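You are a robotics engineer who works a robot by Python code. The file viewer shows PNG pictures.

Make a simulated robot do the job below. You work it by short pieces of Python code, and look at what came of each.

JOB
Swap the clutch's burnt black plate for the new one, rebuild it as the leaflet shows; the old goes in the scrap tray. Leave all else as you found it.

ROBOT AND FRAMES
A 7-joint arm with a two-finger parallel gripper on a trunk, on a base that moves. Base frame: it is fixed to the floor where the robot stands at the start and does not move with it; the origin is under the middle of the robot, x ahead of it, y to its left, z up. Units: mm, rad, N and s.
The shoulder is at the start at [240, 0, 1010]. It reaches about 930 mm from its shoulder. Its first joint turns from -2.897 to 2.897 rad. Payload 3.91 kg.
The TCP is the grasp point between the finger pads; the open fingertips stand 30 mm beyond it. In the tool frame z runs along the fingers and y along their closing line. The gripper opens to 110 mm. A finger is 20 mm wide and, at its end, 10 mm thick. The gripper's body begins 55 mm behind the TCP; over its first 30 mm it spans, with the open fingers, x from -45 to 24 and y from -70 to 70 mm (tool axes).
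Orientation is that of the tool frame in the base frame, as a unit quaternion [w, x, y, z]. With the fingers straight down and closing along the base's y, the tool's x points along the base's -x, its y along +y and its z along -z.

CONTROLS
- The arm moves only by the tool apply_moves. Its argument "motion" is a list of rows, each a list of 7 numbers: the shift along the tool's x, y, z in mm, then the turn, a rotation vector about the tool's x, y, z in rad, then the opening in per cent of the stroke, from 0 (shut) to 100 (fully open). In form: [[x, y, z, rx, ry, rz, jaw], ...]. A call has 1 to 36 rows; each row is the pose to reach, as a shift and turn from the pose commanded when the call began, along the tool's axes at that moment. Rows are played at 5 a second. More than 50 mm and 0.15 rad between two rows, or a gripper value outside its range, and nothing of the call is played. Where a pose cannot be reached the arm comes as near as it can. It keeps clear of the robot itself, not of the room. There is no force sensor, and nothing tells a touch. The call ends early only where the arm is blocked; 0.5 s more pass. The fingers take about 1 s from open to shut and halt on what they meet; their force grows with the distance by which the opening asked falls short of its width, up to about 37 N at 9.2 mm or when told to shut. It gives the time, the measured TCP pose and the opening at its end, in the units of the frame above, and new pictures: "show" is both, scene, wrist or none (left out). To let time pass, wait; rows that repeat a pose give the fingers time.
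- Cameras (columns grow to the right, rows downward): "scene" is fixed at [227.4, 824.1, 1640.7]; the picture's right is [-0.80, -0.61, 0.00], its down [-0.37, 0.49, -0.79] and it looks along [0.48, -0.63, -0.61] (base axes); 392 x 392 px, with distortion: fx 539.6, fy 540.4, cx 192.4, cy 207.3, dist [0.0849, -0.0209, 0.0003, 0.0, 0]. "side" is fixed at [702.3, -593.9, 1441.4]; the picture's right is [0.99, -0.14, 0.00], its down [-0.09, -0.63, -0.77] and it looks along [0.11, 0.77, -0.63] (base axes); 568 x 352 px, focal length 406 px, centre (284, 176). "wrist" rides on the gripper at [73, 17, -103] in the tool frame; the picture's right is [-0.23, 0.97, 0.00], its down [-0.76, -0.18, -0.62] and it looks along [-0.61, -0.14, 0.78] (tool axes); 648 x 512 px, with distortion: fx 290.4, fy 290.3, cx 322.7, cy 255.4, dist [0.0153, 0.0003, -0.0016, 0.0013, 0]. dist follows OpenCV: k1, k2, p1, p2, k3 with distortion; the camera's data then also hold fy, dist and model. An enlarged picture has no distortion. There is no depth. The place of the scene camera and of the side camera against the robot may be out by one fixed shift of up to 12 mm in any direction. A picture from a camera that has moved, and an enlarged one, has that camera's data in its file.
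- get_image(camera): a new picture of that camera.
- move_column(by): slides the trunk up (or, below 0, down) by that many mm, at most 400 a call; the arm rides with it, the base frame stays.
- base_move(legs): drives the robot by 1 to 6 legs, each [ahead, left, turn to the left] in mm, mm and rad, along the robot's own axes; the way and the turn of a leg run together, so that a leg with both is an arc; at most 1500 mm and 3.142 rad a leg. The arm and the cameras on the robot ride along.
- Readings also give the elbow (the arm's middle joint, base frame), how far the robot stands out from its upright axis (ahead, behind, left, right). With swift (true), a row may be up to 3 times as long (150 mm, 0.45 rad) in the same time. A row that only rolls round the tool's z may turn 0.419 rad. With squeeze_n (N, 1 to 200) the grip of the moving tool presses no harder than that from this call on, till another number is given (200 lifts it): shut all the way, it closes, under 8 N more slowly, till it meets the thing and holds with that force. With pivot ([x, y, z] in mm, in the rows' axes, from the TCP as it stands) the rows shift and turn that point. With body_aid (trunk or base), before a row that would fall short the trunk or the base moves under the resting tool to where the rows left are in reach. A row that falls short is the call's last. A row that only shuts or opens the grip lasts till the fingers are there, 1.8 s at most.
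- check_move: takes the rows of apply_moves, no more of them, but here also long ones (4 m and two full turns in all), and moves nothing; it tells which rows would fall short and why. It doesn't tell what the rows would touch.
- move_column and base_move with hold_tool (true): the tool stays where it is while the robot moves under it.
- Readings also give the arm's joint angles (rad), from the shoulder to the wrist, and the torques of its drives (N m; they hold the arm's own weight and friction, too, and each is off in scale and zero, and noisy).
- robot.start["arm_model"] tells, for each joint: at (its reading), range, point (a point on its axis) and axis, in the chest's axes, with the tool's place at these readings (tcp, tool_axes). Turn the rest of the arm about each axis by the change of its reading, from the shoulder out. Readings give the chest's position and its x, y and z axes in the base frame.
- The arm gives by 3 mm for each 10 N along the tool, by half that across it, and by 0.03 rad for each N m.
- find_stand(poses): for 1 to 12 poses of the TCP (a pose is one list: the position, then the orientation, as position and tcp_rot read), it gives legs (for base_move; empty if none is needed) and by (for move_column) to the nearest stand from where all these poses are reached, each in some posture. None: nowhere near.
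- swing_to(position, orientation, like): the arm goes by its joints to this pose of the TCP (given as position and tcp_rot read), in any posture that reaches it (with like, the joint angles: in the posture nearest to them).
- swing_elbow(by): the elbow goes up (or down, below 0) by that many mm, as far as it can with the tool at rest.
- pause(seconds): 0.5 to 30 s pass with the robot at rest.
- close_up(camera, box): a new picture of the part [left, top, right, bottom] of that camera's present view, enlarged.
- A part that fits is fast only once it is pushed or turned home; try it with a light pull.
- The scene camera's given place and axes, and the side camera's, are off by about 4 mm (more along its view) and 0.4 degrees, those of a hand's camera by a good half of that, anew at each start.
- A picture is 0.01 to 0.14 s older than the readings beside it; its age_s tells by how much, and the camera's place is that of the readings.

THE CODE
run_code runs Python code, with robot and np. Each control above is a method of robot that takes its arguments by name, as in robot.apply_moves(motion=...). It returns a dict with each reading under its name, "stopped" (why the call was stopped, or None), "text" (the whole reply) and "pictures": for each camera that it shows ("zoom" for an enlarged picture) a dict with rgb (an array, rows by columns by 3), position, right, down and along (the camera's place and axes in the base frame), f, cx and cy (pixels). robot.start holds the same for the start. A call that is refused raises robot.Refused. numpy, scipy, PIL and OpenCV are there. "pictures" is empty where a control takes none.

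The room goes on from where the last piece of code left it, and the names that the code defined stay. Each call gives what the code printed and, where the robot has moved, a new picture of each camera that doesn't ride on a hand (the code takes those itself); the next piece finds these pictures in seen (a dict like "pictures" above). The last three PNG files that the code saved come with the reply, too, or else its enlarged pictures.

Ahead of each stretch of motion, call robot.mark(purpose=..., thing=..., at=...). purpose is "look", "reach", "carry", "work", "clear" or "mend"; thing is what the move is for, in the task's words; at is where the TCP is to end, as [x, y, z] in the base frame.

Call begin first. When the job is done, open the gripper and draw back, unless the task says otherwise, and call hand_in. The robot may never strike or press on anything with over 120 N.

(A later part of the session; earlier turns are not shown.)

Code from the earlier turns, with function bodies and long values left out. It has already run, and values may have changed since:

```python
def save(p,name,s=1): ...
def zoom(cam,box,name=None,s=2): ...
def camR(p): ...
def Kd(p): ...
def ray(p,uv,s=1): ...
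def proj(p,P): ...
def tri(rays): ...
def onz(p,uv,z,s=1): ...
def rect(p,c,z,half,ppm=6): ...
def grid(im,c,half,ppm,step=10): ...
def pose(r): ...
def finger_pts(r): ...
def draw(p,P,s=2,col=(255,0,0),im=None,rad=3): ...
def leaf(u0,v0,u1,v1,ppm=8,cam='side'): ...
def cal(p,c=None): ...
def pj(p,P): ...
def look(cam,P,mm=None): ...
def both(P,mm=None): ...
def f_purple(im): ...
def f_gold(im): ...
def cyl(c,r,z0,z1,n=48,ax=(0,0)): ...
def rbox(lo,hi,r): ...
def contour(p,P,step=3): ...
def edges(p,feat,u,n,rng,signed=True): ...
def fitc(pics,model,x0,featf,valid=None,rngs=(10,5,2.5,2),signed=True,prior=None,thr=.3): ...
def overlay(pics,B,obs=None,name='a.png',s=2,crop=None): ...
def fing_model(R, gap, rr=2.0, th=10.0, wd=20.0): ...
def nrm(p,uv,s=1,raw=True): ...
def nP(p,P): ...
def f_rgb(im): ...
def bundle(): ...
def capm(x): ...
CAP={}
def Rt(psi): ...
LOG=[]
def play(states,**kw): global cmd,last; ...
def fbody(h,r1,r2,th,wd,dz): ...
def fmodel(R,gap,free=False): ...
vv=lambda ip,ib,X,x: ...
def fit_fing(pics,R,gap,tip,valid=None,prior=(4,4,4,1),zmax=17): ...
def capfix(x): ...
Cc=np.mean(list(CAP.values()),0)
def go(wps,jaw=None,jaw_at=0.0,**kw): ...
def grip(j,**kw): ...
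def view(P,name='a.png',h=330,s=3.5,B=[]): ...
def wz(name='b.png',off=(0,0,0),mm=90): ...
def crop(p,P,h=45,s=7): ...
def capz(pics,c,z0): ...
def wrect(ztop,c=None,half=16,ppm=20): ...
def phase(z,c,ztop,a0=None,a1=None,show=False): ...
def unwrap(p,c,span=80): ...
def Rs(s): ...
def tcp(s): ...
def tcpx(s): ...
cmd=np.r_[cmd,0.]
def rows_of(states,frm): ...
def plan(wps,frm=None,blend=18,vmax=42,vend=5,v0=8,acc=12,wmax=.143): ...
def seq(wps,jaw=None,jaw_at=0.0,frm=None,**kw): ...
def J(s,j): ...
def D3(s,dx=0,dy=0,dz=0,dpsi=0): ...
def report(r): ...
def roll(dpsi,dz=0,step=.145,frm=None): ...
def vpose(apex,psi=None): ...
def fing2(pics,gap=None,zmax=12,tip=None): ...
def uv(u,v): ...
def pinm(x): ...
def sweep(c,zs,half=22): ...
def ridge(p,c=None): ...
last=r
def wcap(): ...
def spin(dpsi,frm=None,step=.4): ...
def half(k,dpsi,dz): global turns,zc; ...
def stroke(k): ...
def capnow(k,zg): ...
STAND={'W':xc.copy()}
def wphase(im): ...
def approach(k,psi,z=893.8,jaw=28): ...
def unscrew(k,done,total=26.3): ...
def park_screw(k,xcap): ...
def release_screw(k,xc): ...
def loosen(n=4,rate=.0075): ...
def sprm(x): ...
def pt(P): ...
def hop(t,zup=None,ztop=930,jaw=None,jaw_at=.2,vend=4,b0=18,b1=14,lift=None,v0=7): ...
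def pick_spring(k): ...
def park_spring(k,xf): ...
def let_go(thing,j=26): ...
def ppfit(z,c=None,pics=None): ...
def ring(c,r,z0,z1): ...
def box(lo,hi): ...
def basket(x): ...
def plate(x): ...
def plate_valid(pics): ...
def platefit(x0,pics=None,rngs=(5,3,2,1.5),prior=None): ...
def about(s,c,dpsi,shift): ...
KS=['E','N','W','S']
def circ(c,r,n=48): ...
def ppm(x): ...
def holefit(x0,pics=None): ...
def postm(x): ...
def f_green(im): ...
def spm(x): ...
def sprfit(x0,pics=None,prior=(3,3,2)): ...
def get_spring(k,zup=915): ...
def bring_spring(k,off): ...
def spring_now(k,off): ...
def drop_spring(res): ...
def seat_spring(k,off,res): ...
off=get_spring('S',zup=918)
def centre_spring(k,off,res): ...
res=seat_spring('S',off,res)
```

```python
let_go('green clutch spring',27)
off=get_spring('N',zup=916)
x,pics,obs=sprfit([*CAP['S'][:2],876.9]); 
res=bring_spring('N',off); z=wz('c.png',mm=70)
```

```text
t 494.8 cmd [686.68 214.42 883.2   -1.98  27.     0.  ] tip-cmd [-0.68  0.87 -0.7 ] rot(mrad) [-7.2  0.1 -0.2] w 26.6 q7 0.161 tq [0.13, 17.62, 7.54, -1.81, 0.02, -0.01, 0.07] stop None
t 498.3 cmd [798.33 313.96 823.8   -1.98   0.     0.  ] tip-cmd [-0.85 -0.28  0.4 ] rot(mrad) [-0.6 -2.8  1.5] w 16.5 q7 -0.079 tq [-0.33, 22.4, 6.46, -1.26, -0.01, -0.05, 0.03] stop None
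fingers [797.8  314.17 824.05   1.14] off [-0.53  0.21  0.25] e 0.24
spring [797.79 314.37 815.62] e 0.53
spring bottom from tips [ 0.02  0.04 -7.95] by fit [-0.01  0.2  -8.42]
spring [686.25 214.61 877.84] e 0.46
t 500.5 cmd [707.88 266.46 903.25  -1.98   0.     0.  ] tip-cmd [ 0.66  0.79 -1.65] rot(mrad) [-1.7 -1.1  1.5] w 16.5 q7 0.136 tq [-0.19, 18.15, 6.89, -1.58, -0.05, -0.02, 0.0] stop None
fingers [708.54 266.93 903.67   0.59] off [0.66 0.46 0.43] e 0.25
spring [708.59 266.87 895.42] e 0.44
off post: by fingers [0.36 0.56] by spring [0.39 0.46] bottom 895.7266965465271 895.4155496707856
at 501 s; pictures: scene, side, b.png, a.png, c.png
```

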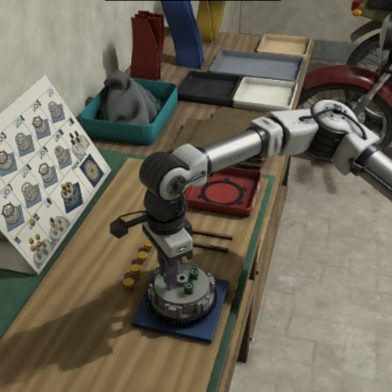

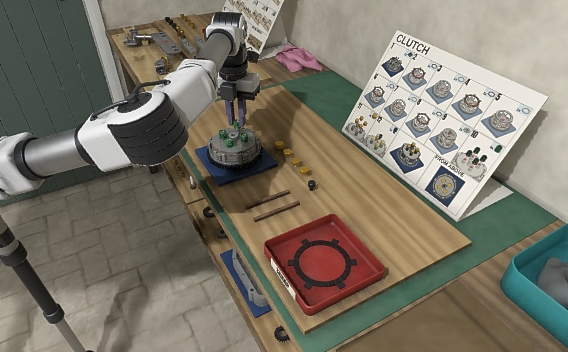

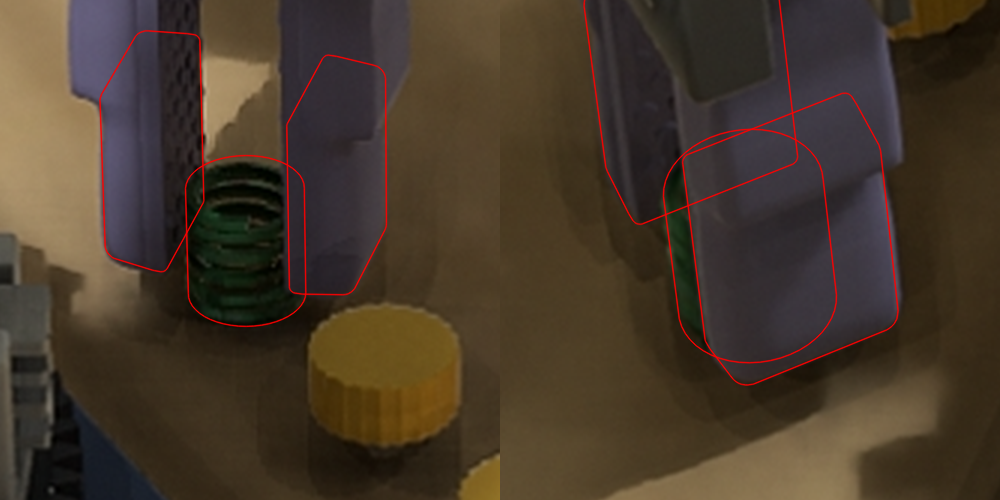

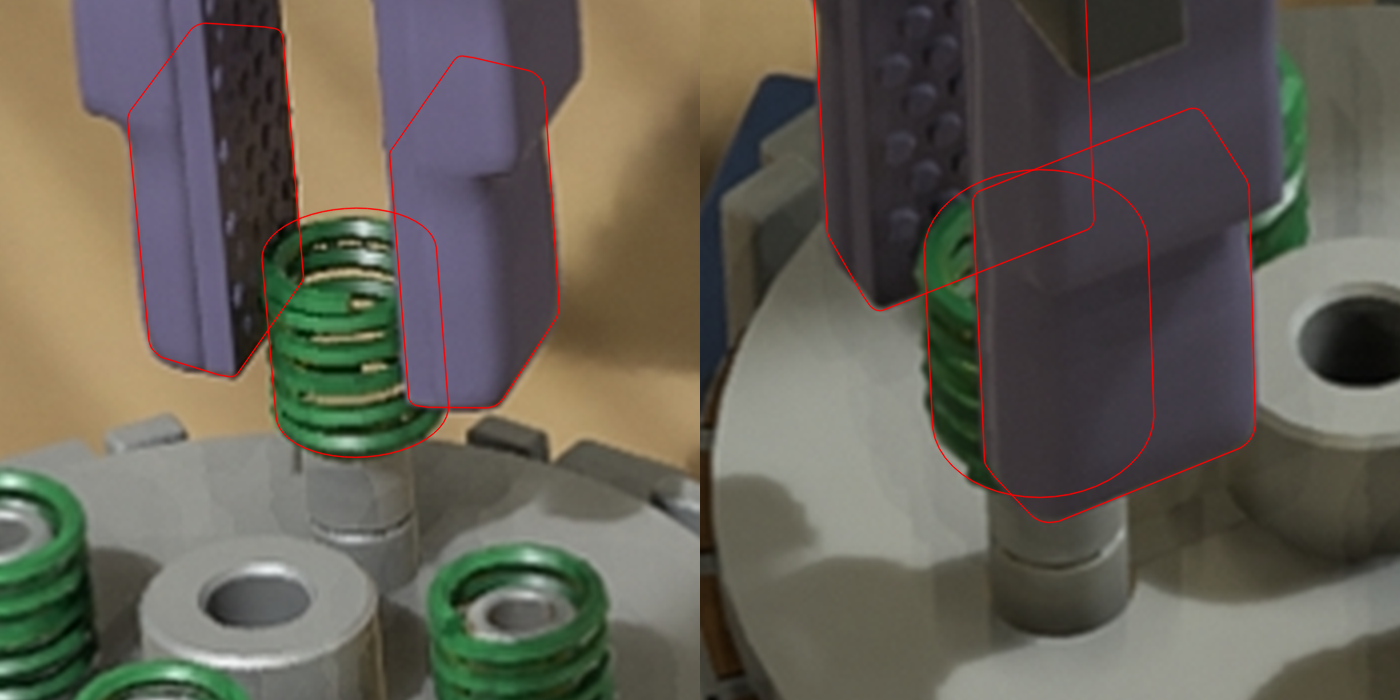

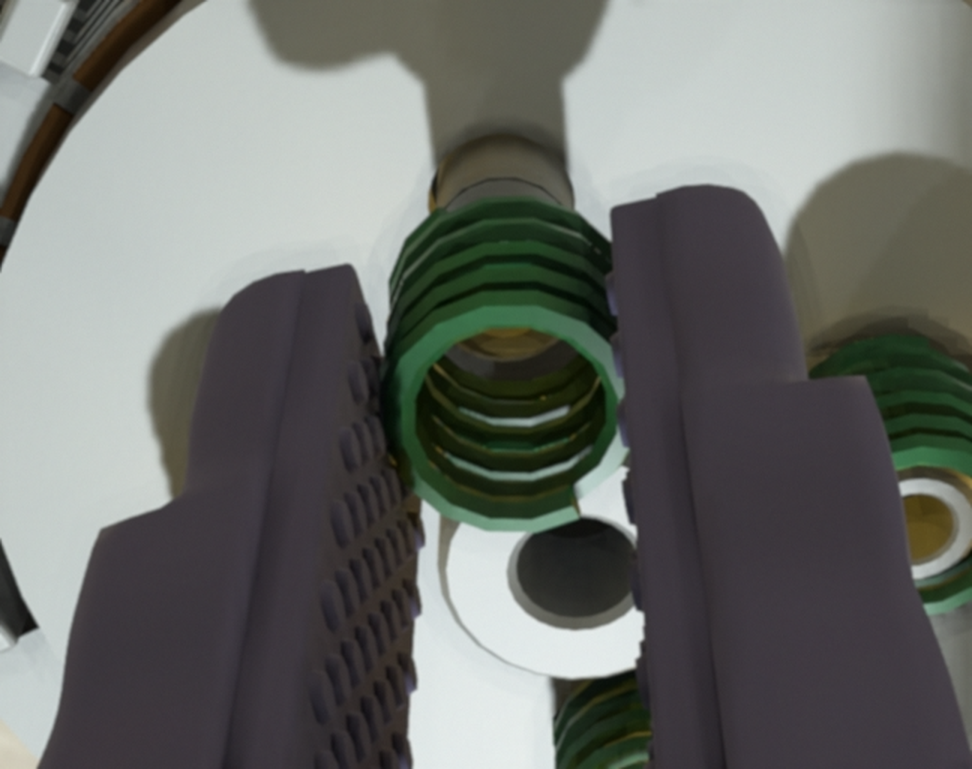

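```python
res=(res[0],res[1],res[2]-.6)
res=seat_spring('N',off,res); z=wz('c.png',mm=70)
```

```text
t 502.4 cmd [707.5  265.94 884.92  -1.98   0.     0.  ] tip-cmd [0.43 0.91 1.68] rot(mrad) [-1.7 -1.1  1.5] w 16.5 q7 0.145 tq [-0.6, 18.18, 7.33, -1.91, -0.04, 0.01, -0.02] stop None
fingers [707.56 266.23 887.14   0.8 ] off [0.06 0.29 2.22] e 0.19
spring [707.88 266.13 877.49] e 0.47
off post: by fingers [-0.61 -0.13] by spring [-0.31 -0.28] bottom 879.1946880806094 877.4867792852311
at 502 s; pictures: scene, side, a.png, c.png
```

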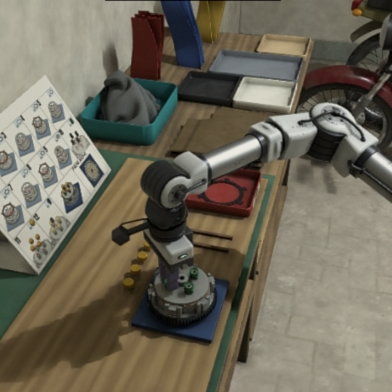

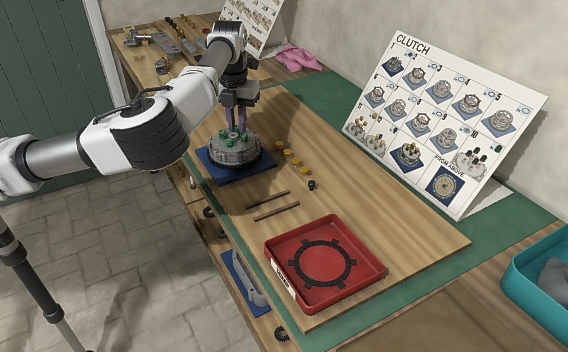

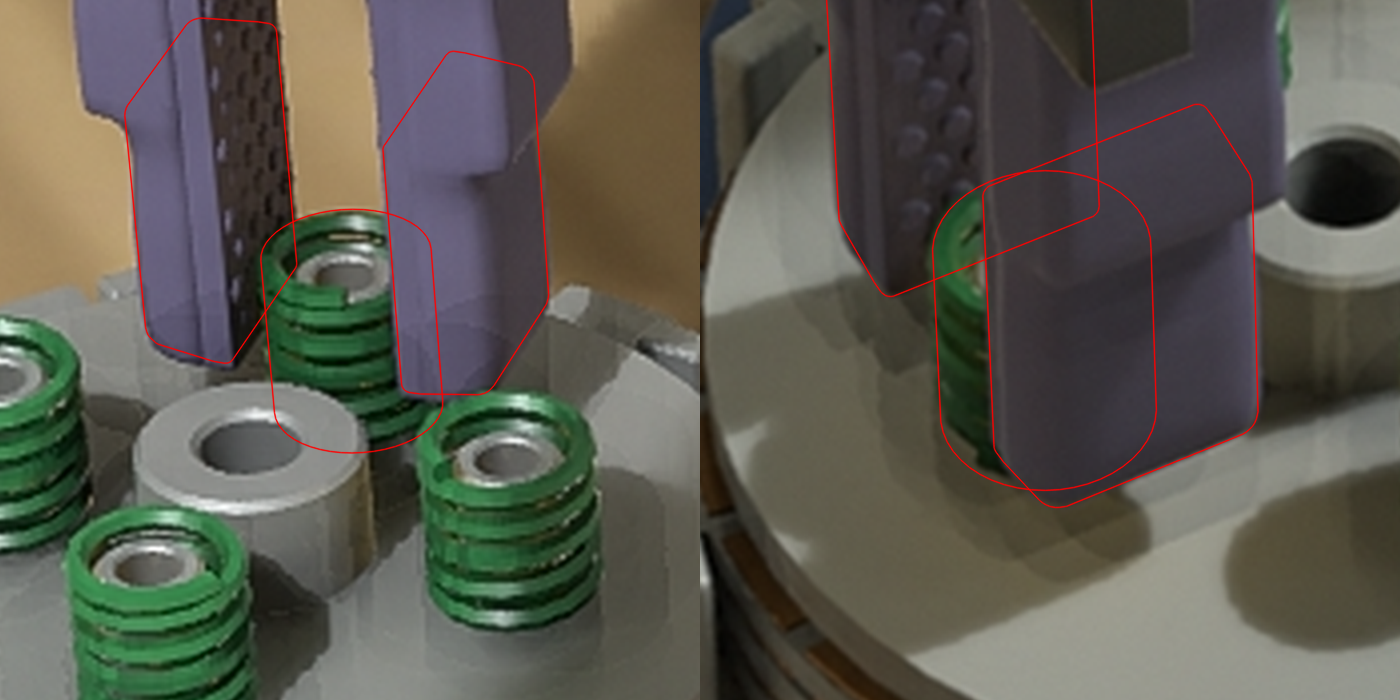

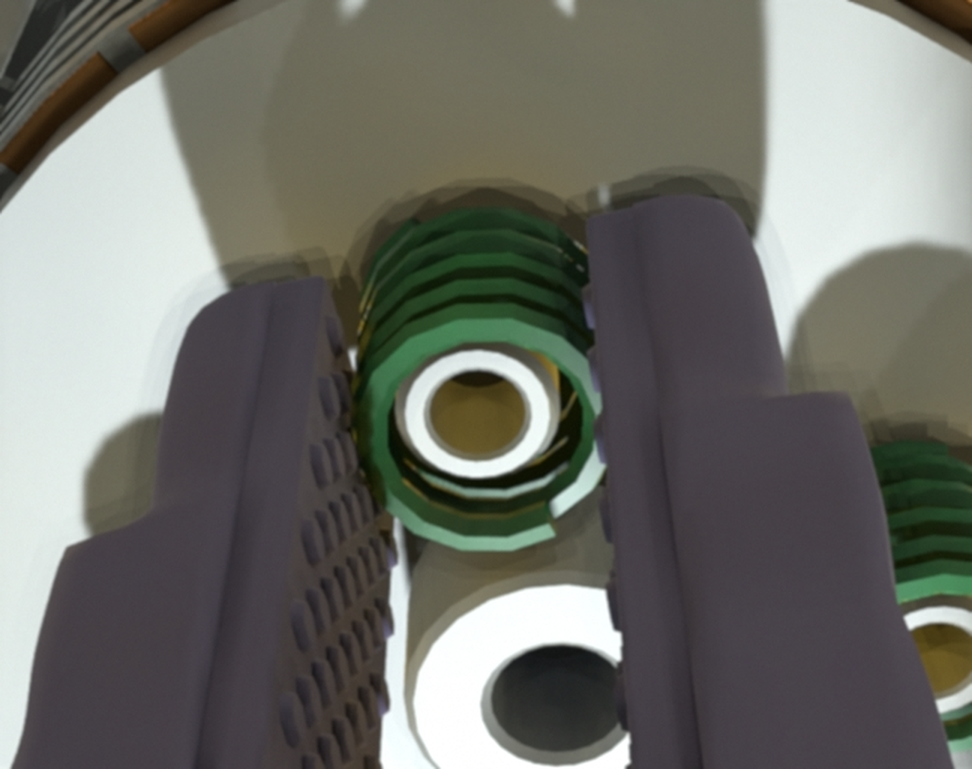

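```python
play([D3(cmd,dz=-1.2)])
let_go('green clutch spring',28)
def to_screw(k,zup=920,ps=-1.35):
    x,obs,e=capz(both(STAND[k]),STAND[k],834.1); print('stands',x,e)
    t=[STAND[k][0]-.1,STAND[k][1]+.1,821.2,ps]; p0=cmd[3]
    robot.mark(purpose='reach',thing='gold spring screw',at=tcp(t))
    st=seq([[*cmd[:2],zup,p0],[*(cmd[:2]*.35+.65*np.array(t[:2])),zup,p0*.3+.7*ps],[*t[:2],866,ps],t],blend=[10,30,20],vend=3,v0=7)
    play(st)
    pp=both(cmd[:3]); xf,obs,B=fing2(pp); xc,obs,e=capz(pp,STAND[k],834.1); print('head',xc,e,'from tips',xc-xf[:3])
    overlay(pp,B+capfix(xc),None,'b.png',3,(cmd[:3],250)); return xc-xf[:3]
d=to_screw('S')
pp=both(np.r_[Cc[:2],885]); BB=[]
for k in KS:
    x,_,obs=sprfit([*CAP[k][:2],876.9],pp); BB+=spm(x)
ppfit(876.9,pics=pp)
overlay(pp,[],None,'a.png',3,(np.r_[Cc[:2],885],400))
```

```text
t 502.8 cmd [707.5  265.94 883.72  -1.98   0.     0.  ] tip-cmd [0.48 1.04 2.38] rot(mrad) [-0.6 -2.8  1.5] w 16.5 q7 0.145 tq [-0.1, 16.5, 6.08, -1.08, -0.07, -0.19, 0.1] stop None
t 503.6 cmd [707.5  265.94 883.72  -1.98  28.     0.  ] tip-cmd [ 0.88 -0.96 -1.22] rot(mrad) [-0.6 -2.8  1.5] w 27.8 q7 0.147 tq [-0.33, 17.77, 7.24, -1.55, -0.05, -0.03, 0.09] stop None
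stands [813.25 271.68 834.  ] 0.2527102494455552
t 506.2 cmd [813.1  271.8  821.2   -1.35  28.     0.  ] tip-cmd [ 0.01 -0.21  0.  ] rot(mrad) [-0.3  2.8 -2.6] w 27.8 q7 -0.757 tq [-0.52, 21.62, 6.96, -0.44, -0.01, -0.1, 0.06] stop None
fingers [812.97 271.38 822.81   0.35] off [-0.13 -0.41  1.61] e 0.24
head [813.24 271.64 834.02] 0.2581878774707493 from tips [ 0.27  0.26 11.21]
spring [722.01 230.63 877.13] e 0.41
spring [707.65 266.18 877.93] e 0.70
spring [670.42 252.15 878.76] e 0.53
spring [686.16 214.84 877.7 ] e 0.43
plate [696.58 240.94 876.91  -0.01  -0.23] e 0.21
at 506 s; pictures: scene, side, b.png, a.png
```

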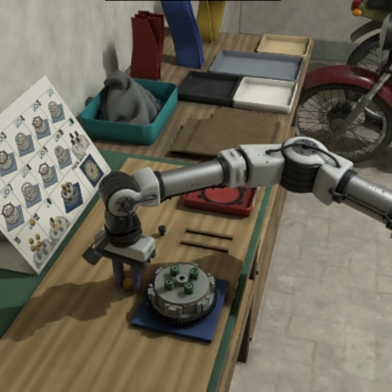

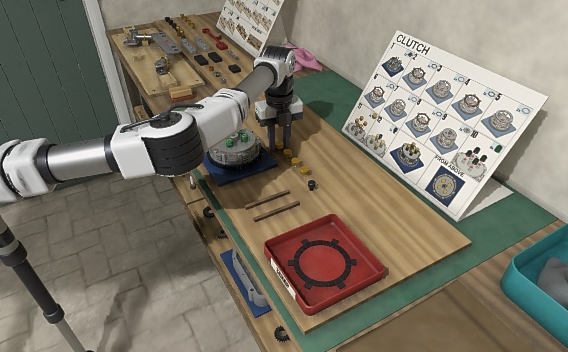

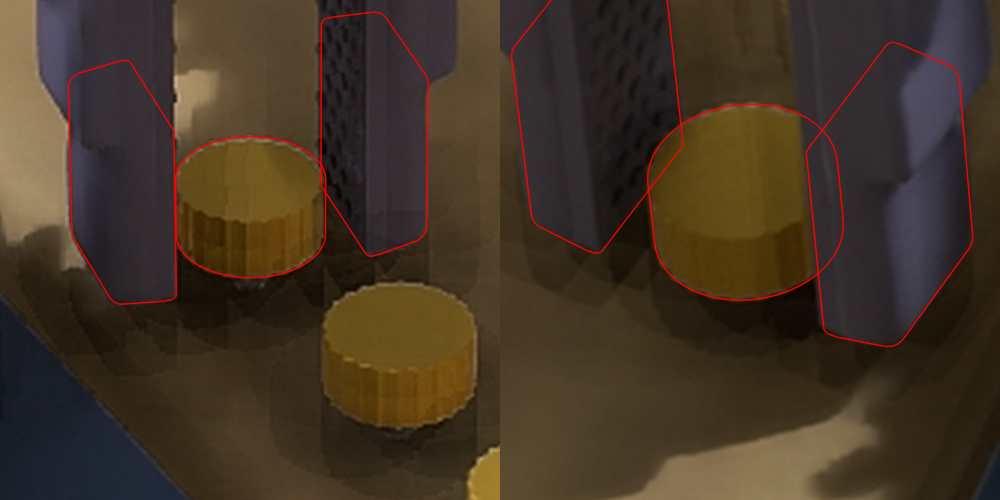

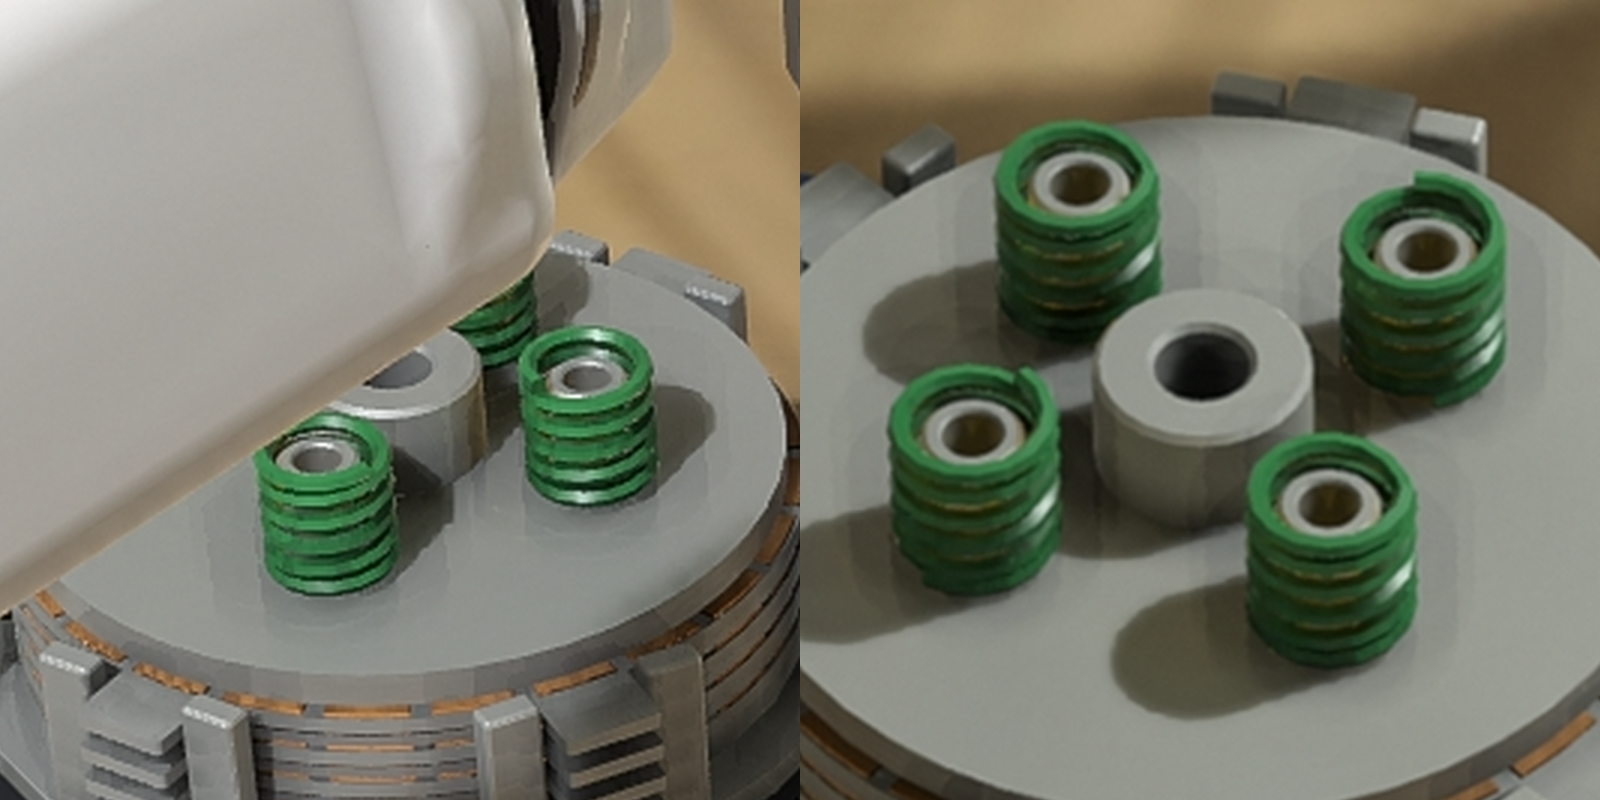

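```python
def screw_now(k,h,show=True):
    pp=both(cmd[:3]+[0,0,4]); xf,obs,B=fing2(pp); xc,obs,e=capz(pp,xf[:2],xf[2]+h)
    print('head',xc,'e %.2f'%e,'off seat',xc[:2]-CAP[k][:2],'tips off',xf[:2]-CAP[k][:2],'h',xc[2]-xf[2])
    if show: overlay(pp,B+capfix(xc),None,'a.png',4,(cmd[:3]+[0,0,4],350))
    return xc,xf
def bring_screw(k,d,ps=1.0):
    robot.mark(purpose='reach',thing='gold spring screw',at=tcp(cmd))
    play([J(cmd,0)],squeeze_n=200); h=d[2]; p0=cmd[3]
    t=[CAP[k][0]-.2,CAP[k][1]+.1,913.3-h-.6,ps]
    robot.mark(purpose='carry',thing='gold spring screw, into its post',at=tcp(t))
    st=seq([[*cmd[:2],868,p0],[*(cmd[:2]*.62+.38*np.array(t[:2])),930,p0+(ps-p0)*.45],[*t[:2],925,ps],t],blend=[22,30,12],vend=3,v0=6,acc=10)
    play(st); return screw_now(k,h)
h=d[2]; xc,xf=bring_screw('S',d); z=wz('c.png',mm=70)
```

```text
t 507.0 cmd [813.1  271.8  821.2   -1.35   0.     0.  ] tip-cmd [-0.09 -0.11 -0.1 ] rot(mrad) [-0.3  2.8 -2.6] w 20.4 q7 -0.757 tq [-0.46, 22.45, 6.82, -0.85, 0.05, 0.0, 0.1] stop None
t 512.0 cmd [685.38 215.46 901.49   1.     0.     0.  ] tip-cmd [-1.15  1.39  0.61] rot(mrad) [-1.8 -1.  -2.9] w 20.4 q7 -2.787 tq [0.22, 17.27, 7.53, -1.0, -0.05, -0.08, 0.05] stop None
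fingers [685.58 215.52 902.73   0.8 ] off [0.2  0.07 1.24] e 0.21
head [685.24 215.11 913.94] e 0.23 off seat [-0.35 -0.25] tips off [-0.    0.17] h 11.213341227304113
at 512 s; pictures: scene, side, a.png, c.png
```

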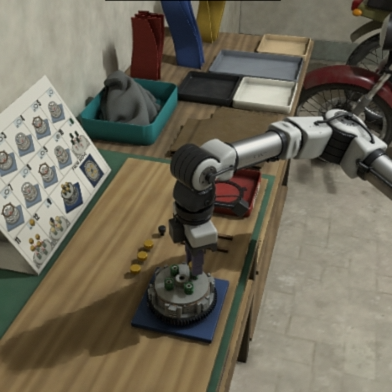

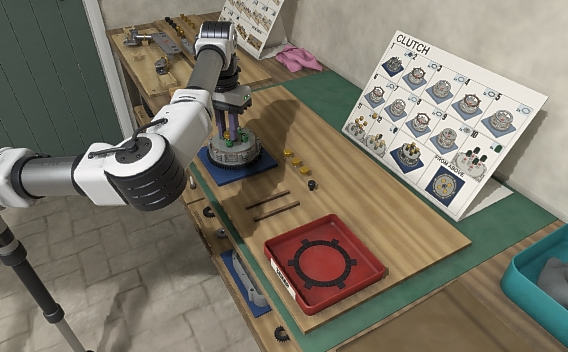

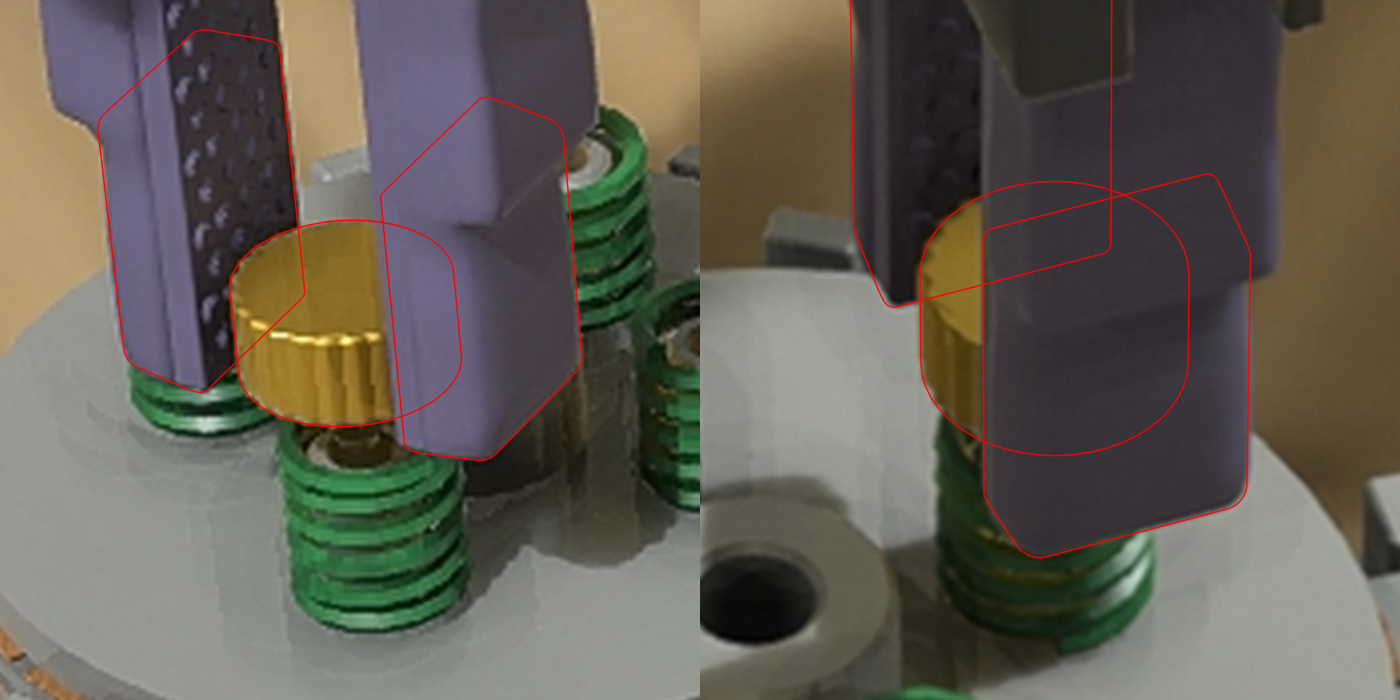

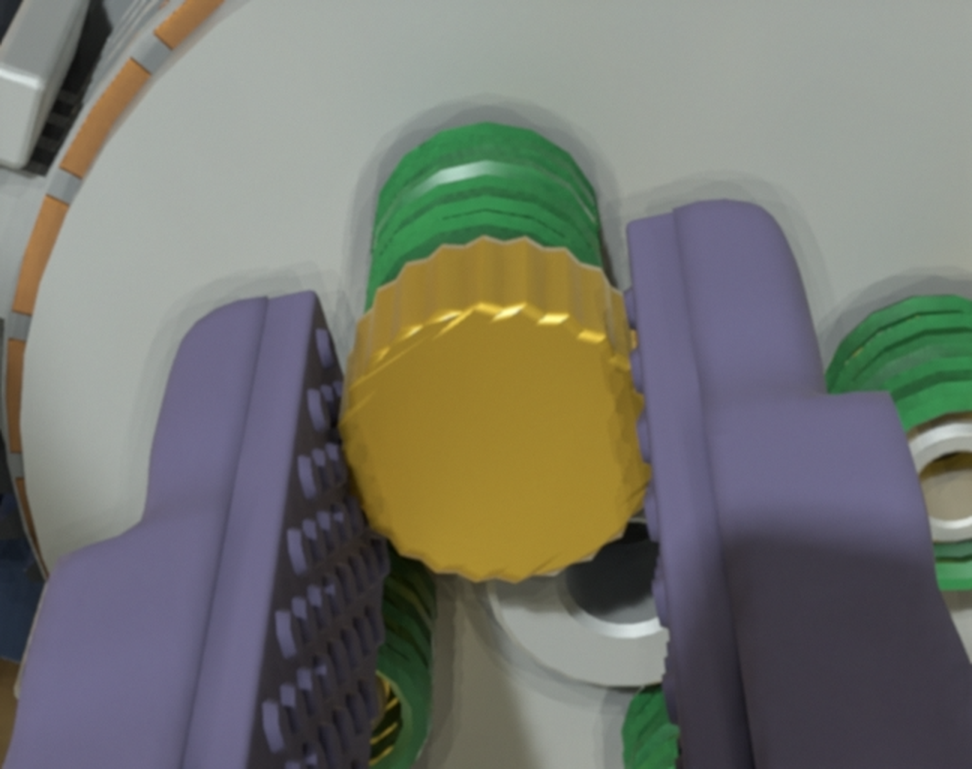

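```python
def insert(k,xc,xf,h,extra=1.0):
    e=(xc[:2]*.7+xf[:2]*.3)-CAP[k][:2]; d=xc[2]-910.2+extra
    robot.mark(purpose='carry',thing='gold spring screw, into its post',at=tcp(D3(cmd,dz=-d)))
    play([D3(cmd,-e[0],-e[1],-d*f) for f in (.15,.45,.75,1)])
    return screw_now(k,h)
xc,xf=insert('S',xc,xf,h)
```

```text
t 513.0 cmd [685.62 215.58 896.75   1.     0.     0.  ] tip-cmd [-0.01  0.84  2.05] rot(mrad) [-2.6 -3.7 -2.9] w 20.4 q7 -2.786 tq [-1.57, 15.43, 5.65, -0.19, 0.26, -0.53, 0.09] stop None
fingers [685.81 215.56 899.25   0.74] off [ 0.19 -0.03  2.51] e 0.22
head [685.58 215.1  910.33] e 0.24 off seat [-0.   -0.26] tips off [0.23 0.2 ] h 11.072317504722264
at 513 s; pictures: scene, side, a.png
```

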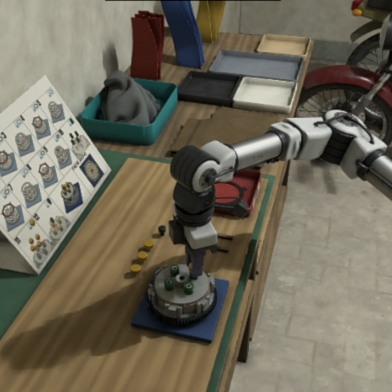

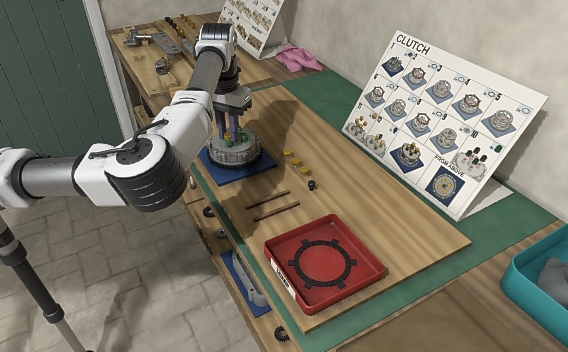

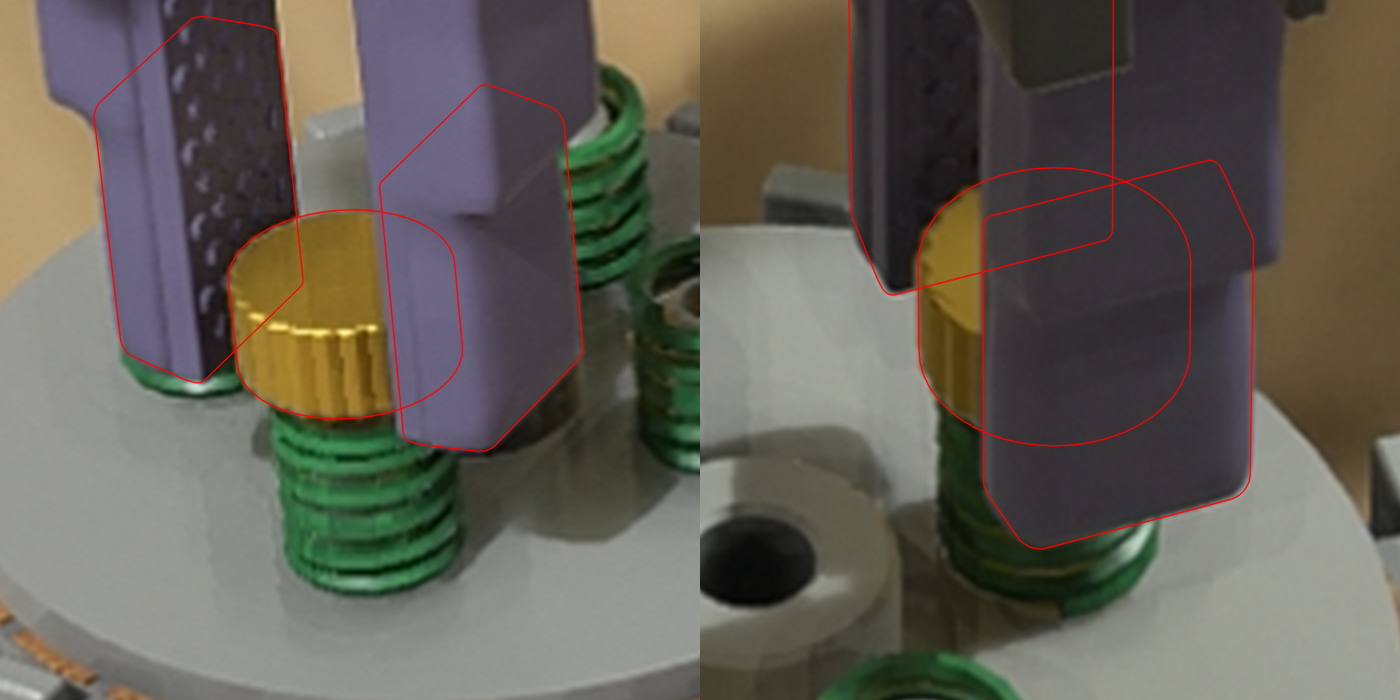

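```python
robot.mark(purpose='work',thing='screw in the gold spring screw',at=tcp(D3(cmd,dz=-4)))
play(spin(-5.6)); done=5.6
xc,xf=screw_now('S',h); x,_=capnow('S',xc[2]); print(x)
```

```text
t 516.5 cmd [685.62 215.58 896.75  -4.6    0.     0.  ] tip-cmd [ 0.41 -0.45 -0.65] rot(mrad) [ 4.3 -1.2 -9.2] w 20.4 q7 2.745 tq [-0.76, 16.51, 5.68, -1.88, 0.19, -0.03, 0.08] stop None
fingers [685.55 215.4  898.49   0.71] off [-0.07 -0.18  1.75] e 0.19
head [685.61 215.05 909.48] e 0.24 off seat [ 0.03 -0.31] tips off [-0.03  0.04] h 10.98712742342093
[685.58 215.03 909.44]
at 516 s; pictures: scene, side, a.png
```

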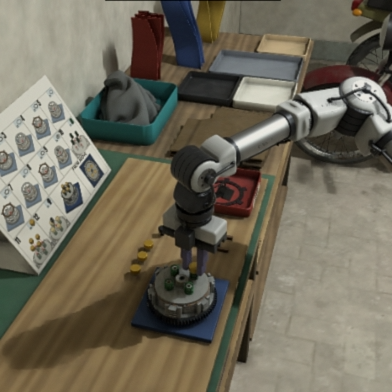

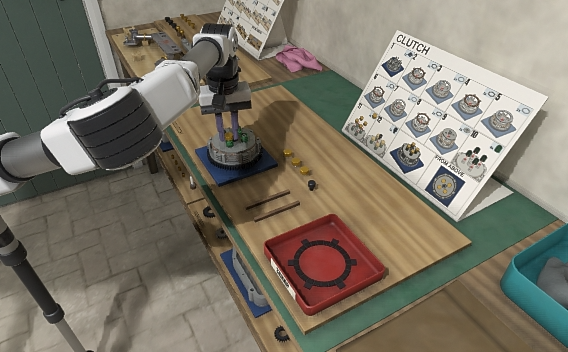

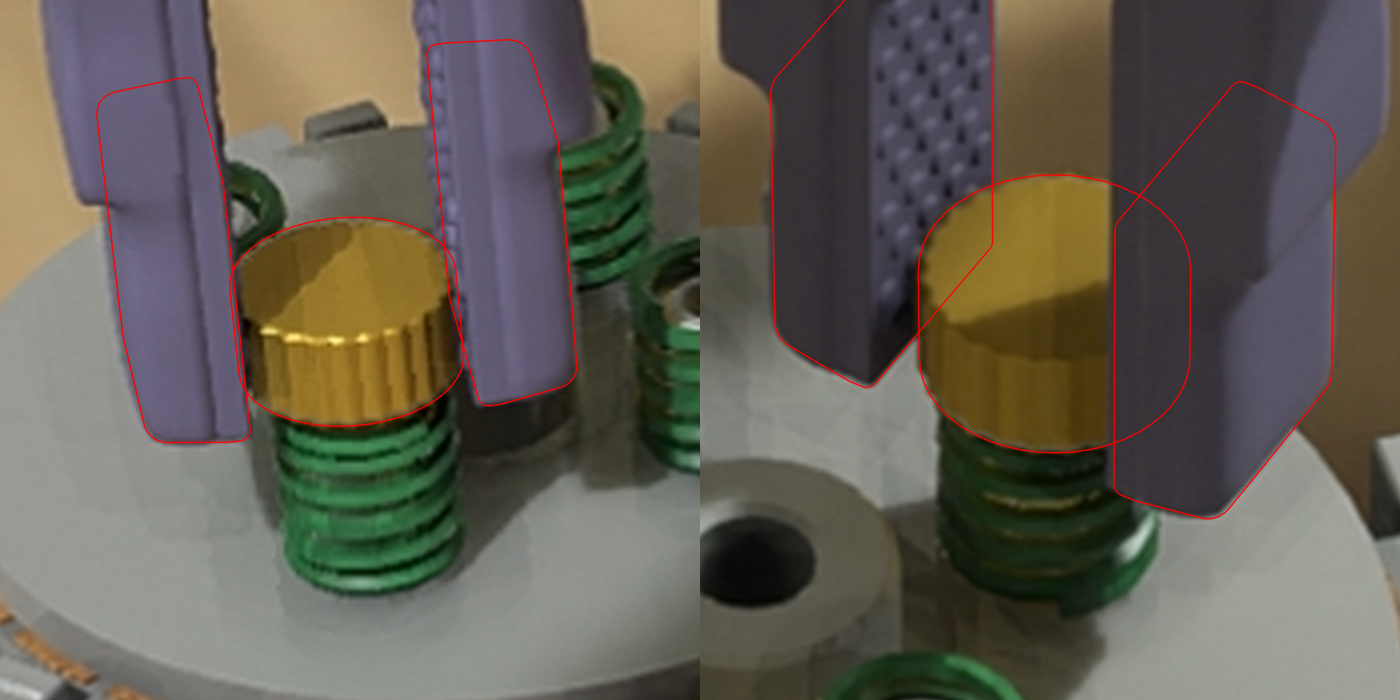

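```python
PH=[]
def phase_now():
    p=wphase(wcap()); PH.append((round(p[0],1),round(p[1],2),last['gripper_width'])); print('phase,amp,w',PH[-1]); return p[0]
def regrip(L,dz):
    b=J(cmd,27); st=[b]
    if dz: b=D3(b,dz=dz); st=[b]
    st+=spin(L,b); play(st+[J(st[-1],0)])
phase_now()
regrip(5.236+.087,0); phase_now()
play(spin(-5.323)); done+=5.323; phase_now()
x,_=capnow('S',910.33-done/6.283); print(x,910.33-done/6.283)
```

```text
phase,amp,w (np.float64(-5.0), np.float64(2.14), 20.4)
t 521.2 cmd [685.62 215.58 896.75   0.72   0.     0.  ] tip-cmd [-0.02 -0.39 -0.05] rot(mrad) [ 3.   3.3 -3.6] w 20.4 q7 -2.503 tq [-0.88, 17.91, 7.56, -0.78, 0.19, -0.08, 0.02] stop None
phase,amp,w (np.float64(-0.2), np.float64(2.32), 20.4)
t 524.8 cmd [685.62 215.58 896.75  -4.6    0.     0.  ] tip-cmd [-0.02  0.92 -1.95] rot(mrad) [ 0.   0.  -6.3] w 20.4 q7 2.765 tq [-0.44, 18.34, 8.4, -2.81, -0.09, -0.3, 0.04] stop None
phase,amp,w (np.float64(0.2), np.float64(2.31), 20.4)
[685.58 215.07 908.59] 908.5914992837817
at 525 s; pictures: scene, side, 844_zoom.png, 845_zoom.png, 846_zoom.png
```

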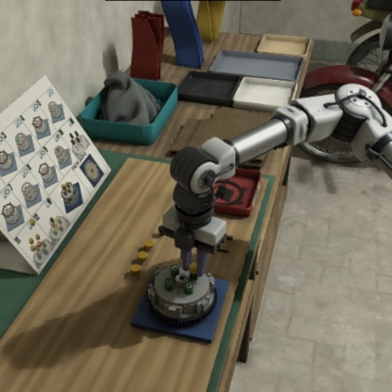

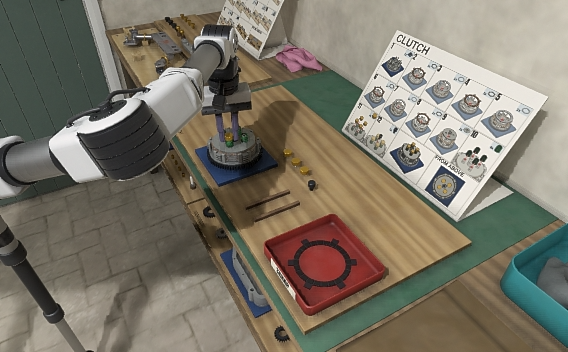

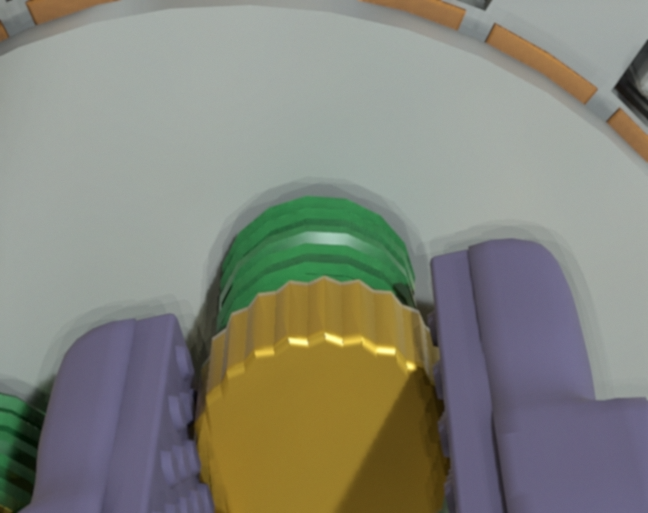

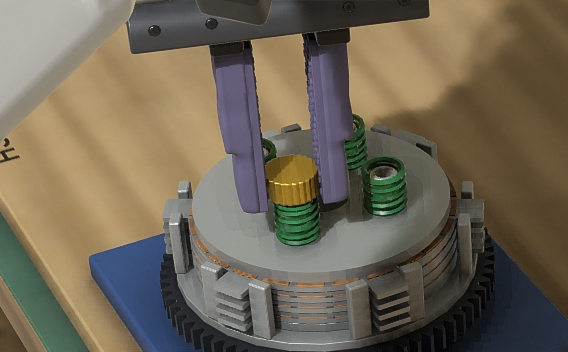

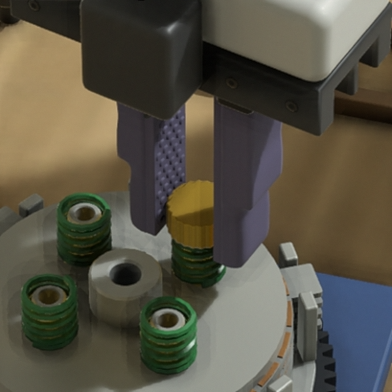

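```python
L=5.236+.175
regrip(L,-.85); phase_now()
play(spin(-L)); done+=L
x,_=capnow('S',910.33-done/6.283); print(x,910.33-done/6.283)
```

```text
t 529.3 cmd [685.62 215.58 895.9    0.81   0.     0.  ] tip-cmd [-0.53  0.41  0.3 ] rot(mrad) [ 2.9  3.4 -5.4] w 19.9 q7 -2.597 tq [0.07, 17.75, 7.75, -1.12, -0.11, 0.09, 0.03] stop None
phase,amp,w (np.float64(-5.9), np.float64(2.13), 19.9)
t 532.8 cmd [685.62 215.58 895.9   -4.6    0.     0.  ] tip-cmd [-0.89  1.55 -1.2 ] rot(mrad) [ 4.3 -1.2 -6.3] w 19.9 q7 2.766 tq [-0.3, 18.25, 7.49, -2.12, 0.4, 0.64, 0.06] stop None
[685.58 215.1  907.72] 907.7302864873468
at 533 s; pictures: scene, side, 849_zoom.png, 851_zoom.png, 852_zoom.png
```

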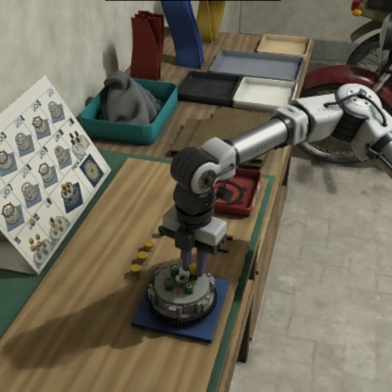

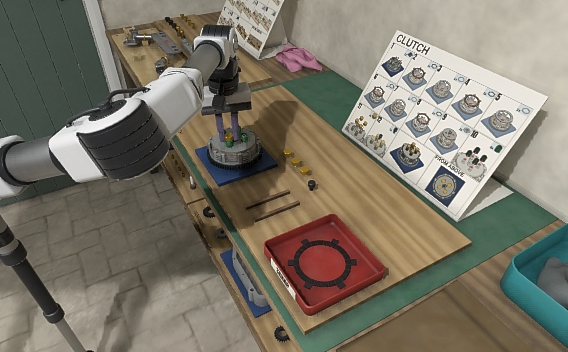

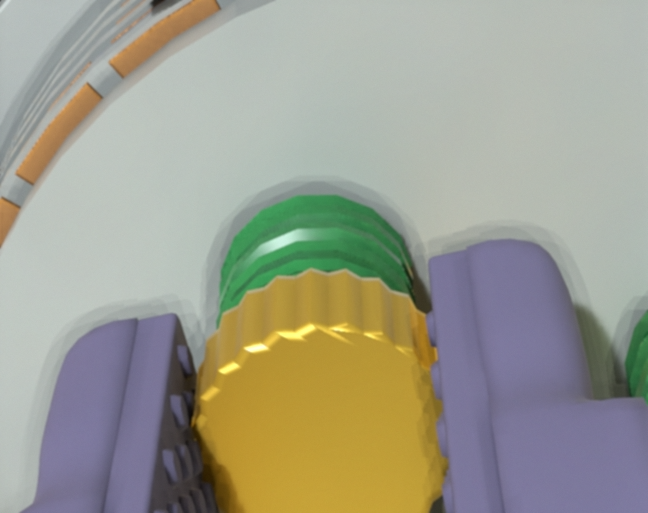

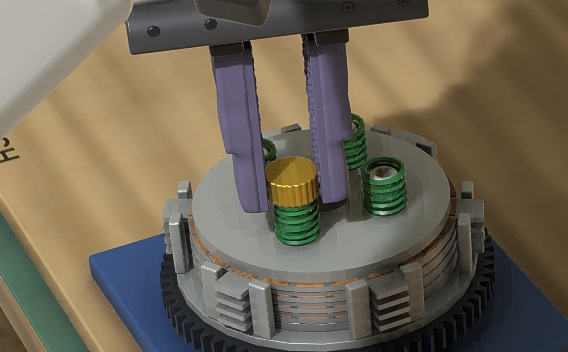

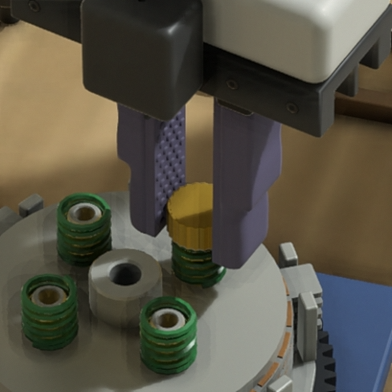

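```python
L=5.236
regrip(L,-.85); phase_now()
play(spin(-L)); done+=L
regrip(L,-.8); phase_now()
a=24.2-done; play(spin(-a)); done+=a; phase_now()
x,_=capnow('S',910.33-done/6.283); print(x,910.33-done/6.283)
```

```text
t 537.3 cmd [685.62 215.58 895.05   0.64   0.     0.  ] tip-cmd [-0.44  1.08 -0.45] rot(mrad) [1.9 0.6 2.4] w 19.9 q7 -2.429 tq [-0.83, 17.41, 7.79, -0.76, 0.25, -0.03, 0.09] stop None
phase,amp,w (np.float64(-5.2), np.float64(2.17), 19.9)
t 540.8 cmd [685.62 215.58 895.05  -4.6    0.     0.  ] tip-cmd [-0.21  0.11 -0.15] rot(mrad) [-0.2  2.8 -7.7] w 19.9 q7 2.765 tq [-0.27, 18.12, 7.56, -1.99, 0.44, 0.69, 0.12] stop None
t 545.5 cmd [685.62 215.58 894.25   0.64   0.     0.  ] tip-cmd [-0.17 -0.36  0.55] rot(mrad) [ 0.6 -1.9  3.1] w 19.9 q7 -2.428 tq [-0.94, 17.51, 7.26, -0.91, 0.28, -0.06, 0.07] stop None
phase,amp,w (np.float64(-4.0), np.float64(2.18), 19.9)
t 547.5 cmd [685.62 215.58 894.25  -1.99   0.     0.  ] tip-cmd [-0.07 -0.15  0.25] rot(mrad) [ 1.1 -1.7 -4.3] w 19.9 q7 0.164 tq [-0.53, 16.74, 7.13, -2.49, 0.01, -0.09, 0.18] stop None
phase,amp,w (np.float64(-3.9), np.float64(1.74), 19.9)
[685.58 215.35 906.4 ] 906.4783367817922
at 547 s; pictures: scene, side, 860_zoom.png, 861_zoom.png, 862_zoom.png
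```

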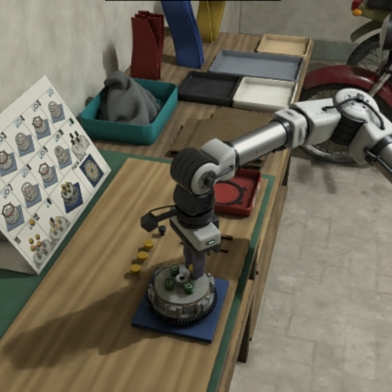

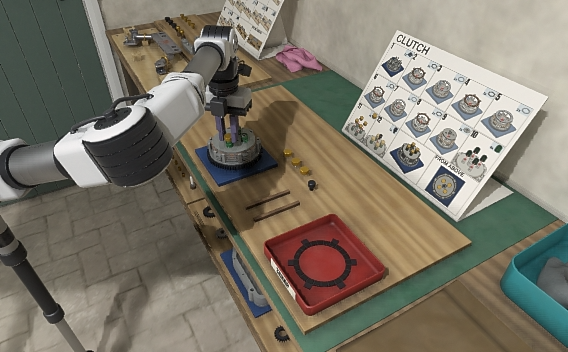

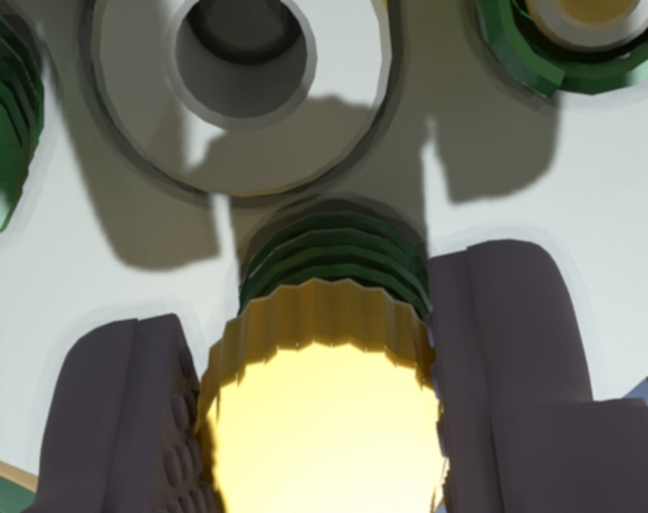

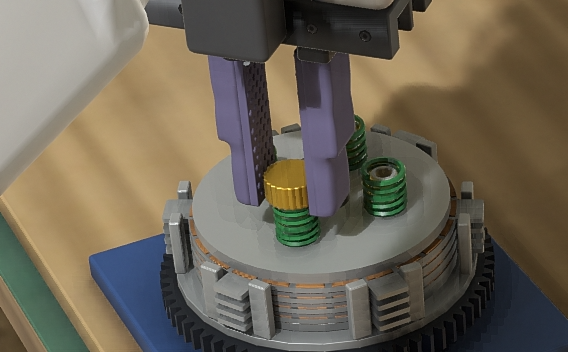

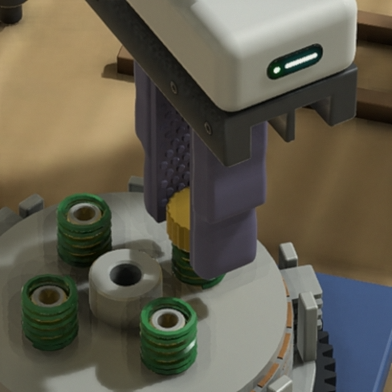

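```python
print([(round(c[3],2),r['joint torques'][6]) for c,r in LOG[105:113]])
def snug(step=.15,n=6,nmax=8,stop=1.5):
    global done
    ph=wphase(wcap())[0]; ims=[]; tot=0
    for i in range(nmax):
        play([D3(cmd,dpsi=-step*(j+1)/n) for j in range(n)])
        im=wcap(); p2=wphase(im); slip=-((p2[0]-ph+12)%15-12); ph=p2[0]; done+=step-np.radians(slip); tot+=slip; ims.append(im[200:420,200:450])
        print('  done %.2f slip %.1f amp %.1f j7 %.2f'%(done,slip,p2[1],last['joint torques'][6]))
        if slip>stop: break
    save(np.hstack(ims),'a.png',min(1,6/len(ims)))
snug()
```

```text
[(np.float64(-4.57), 0.1), (np.float64(-4.47), -0.28), (np.float64(-4.37), -0.32), (np.float64(-4.27), -0.25), (np.float64(-4.17), -0.24), (np.float64(-4.07), -0.19), (np.float64(-3.97), -0.17), (np.float64(1.05), 0.01)]
t 548.9 cmd [685.62 215.58 894.25  -2.14   0.     0.  ] tip-cmd [-0.2  -0.29  0.15] rot(mrad) [-3.7  2.6  8.4] w 19.9 q7 0.3 tq [-0.37, 17.16, 7.19, -3.03, -0.24, -0.62, 0.3] stop None
  done 24.35 slip 0.2 amp 2.3 j7 0.30
t 550.3 cmd [685.62 215.58 894.25  -2.29   0.     0.  ] tip-cmd [-0.12 -0.18  0.15] rot(mrad) [0.  0.  1.9] w 19.9 q7 0.45 tq [-0.87, 17.74, 8.28, -3.42, -0.41, -0.88, 0.18] stop None
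  done 24.48 slip 1.1 amp 2.3 j7 0.18
t 551.7 cmd [685.62 215.58 894.25  -2.44   0.     0.  ] tip-cmd [-0.12 -0.28  0.15] rot(mrad) [-3.2  3.1  2.9] w 19.9 q7 0.595 tq [-1.52, 17.38, 7.85, -2.35, 0.53, -0.41, 0.18] stop None
  done 24.62 slip 0.1 amp 2.3 j7 0.18
t 553.1 cmd [685.62 215.58 894.25  -2.59   0.     0.  ] tip-cmd [-0.11 -0.24  0.15] rot(mrad) [-1.9 -0.5  7.4] w 19.9 q7 0.759 tq [-0.3, 16.92, 7.72, -2.42, 0.34, -0.4, 0.32] stop None
  done 24.77 slip 0.4 amp 2.3 j7 0.32
t 554.5 cmd [685.62 215.58 894.25  -2.74   0.     0.  ] tip-cmd [-0.1  -0.3   0.15] rot(mrad) [-3.9 -0.8  9.4] w 19.9 q7 0.904 tq [-0.7, 17.39, 7.05, -1.96, 0.3, -0.23, 0.27] stop None
  done 24.91 slip 0.2 amp 2.2 j7 0.27
t 556.3 cmd [685.62 215.58 894.25  -2.89   0.     0.  ] tip-cmd [-0.01 -0.3   0.15] rot(mrad) [-4.  -0.5  9.1] w 19.9 q7 1.049 tq [0.36, 17.87, 8.19, -2.6, -0.14, -0.13, 0.2] stop None
  done 25.06 slip 0.1 amp 2.2 j7 0.20
t 558.3 cmd [685.62 215.58 894.25  -3.04   0.     0.  ] tip-cmd [-0.58 -0.08 -0.15] rot(mrad) [-0.1  2.   6.4] w 19.9 q7 1.201 tq [0.54, 19.93, 10.21, -3.18, -0.15, -0.1, 0.28] stop None
  done 25.21 slip 0.3 amp 2.2 j7 0.28
t 559.9 cmd [685.62 215.58 894.25  -3.19   0.     0.  ] tip-cmd [-0.62 -0.12 -0.05] rot(mrad) [ 2.  -0.1  6.4] w 20.0 q7 1.349 tq [-0.78, 18.77, 9.18, -2.0, 0.51, -0.2, 0.38] stop None
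  done 25.35 slip 0.7 amp 2.1 j7 0.38
at 560 s; pictures: scene, side, a.png
```

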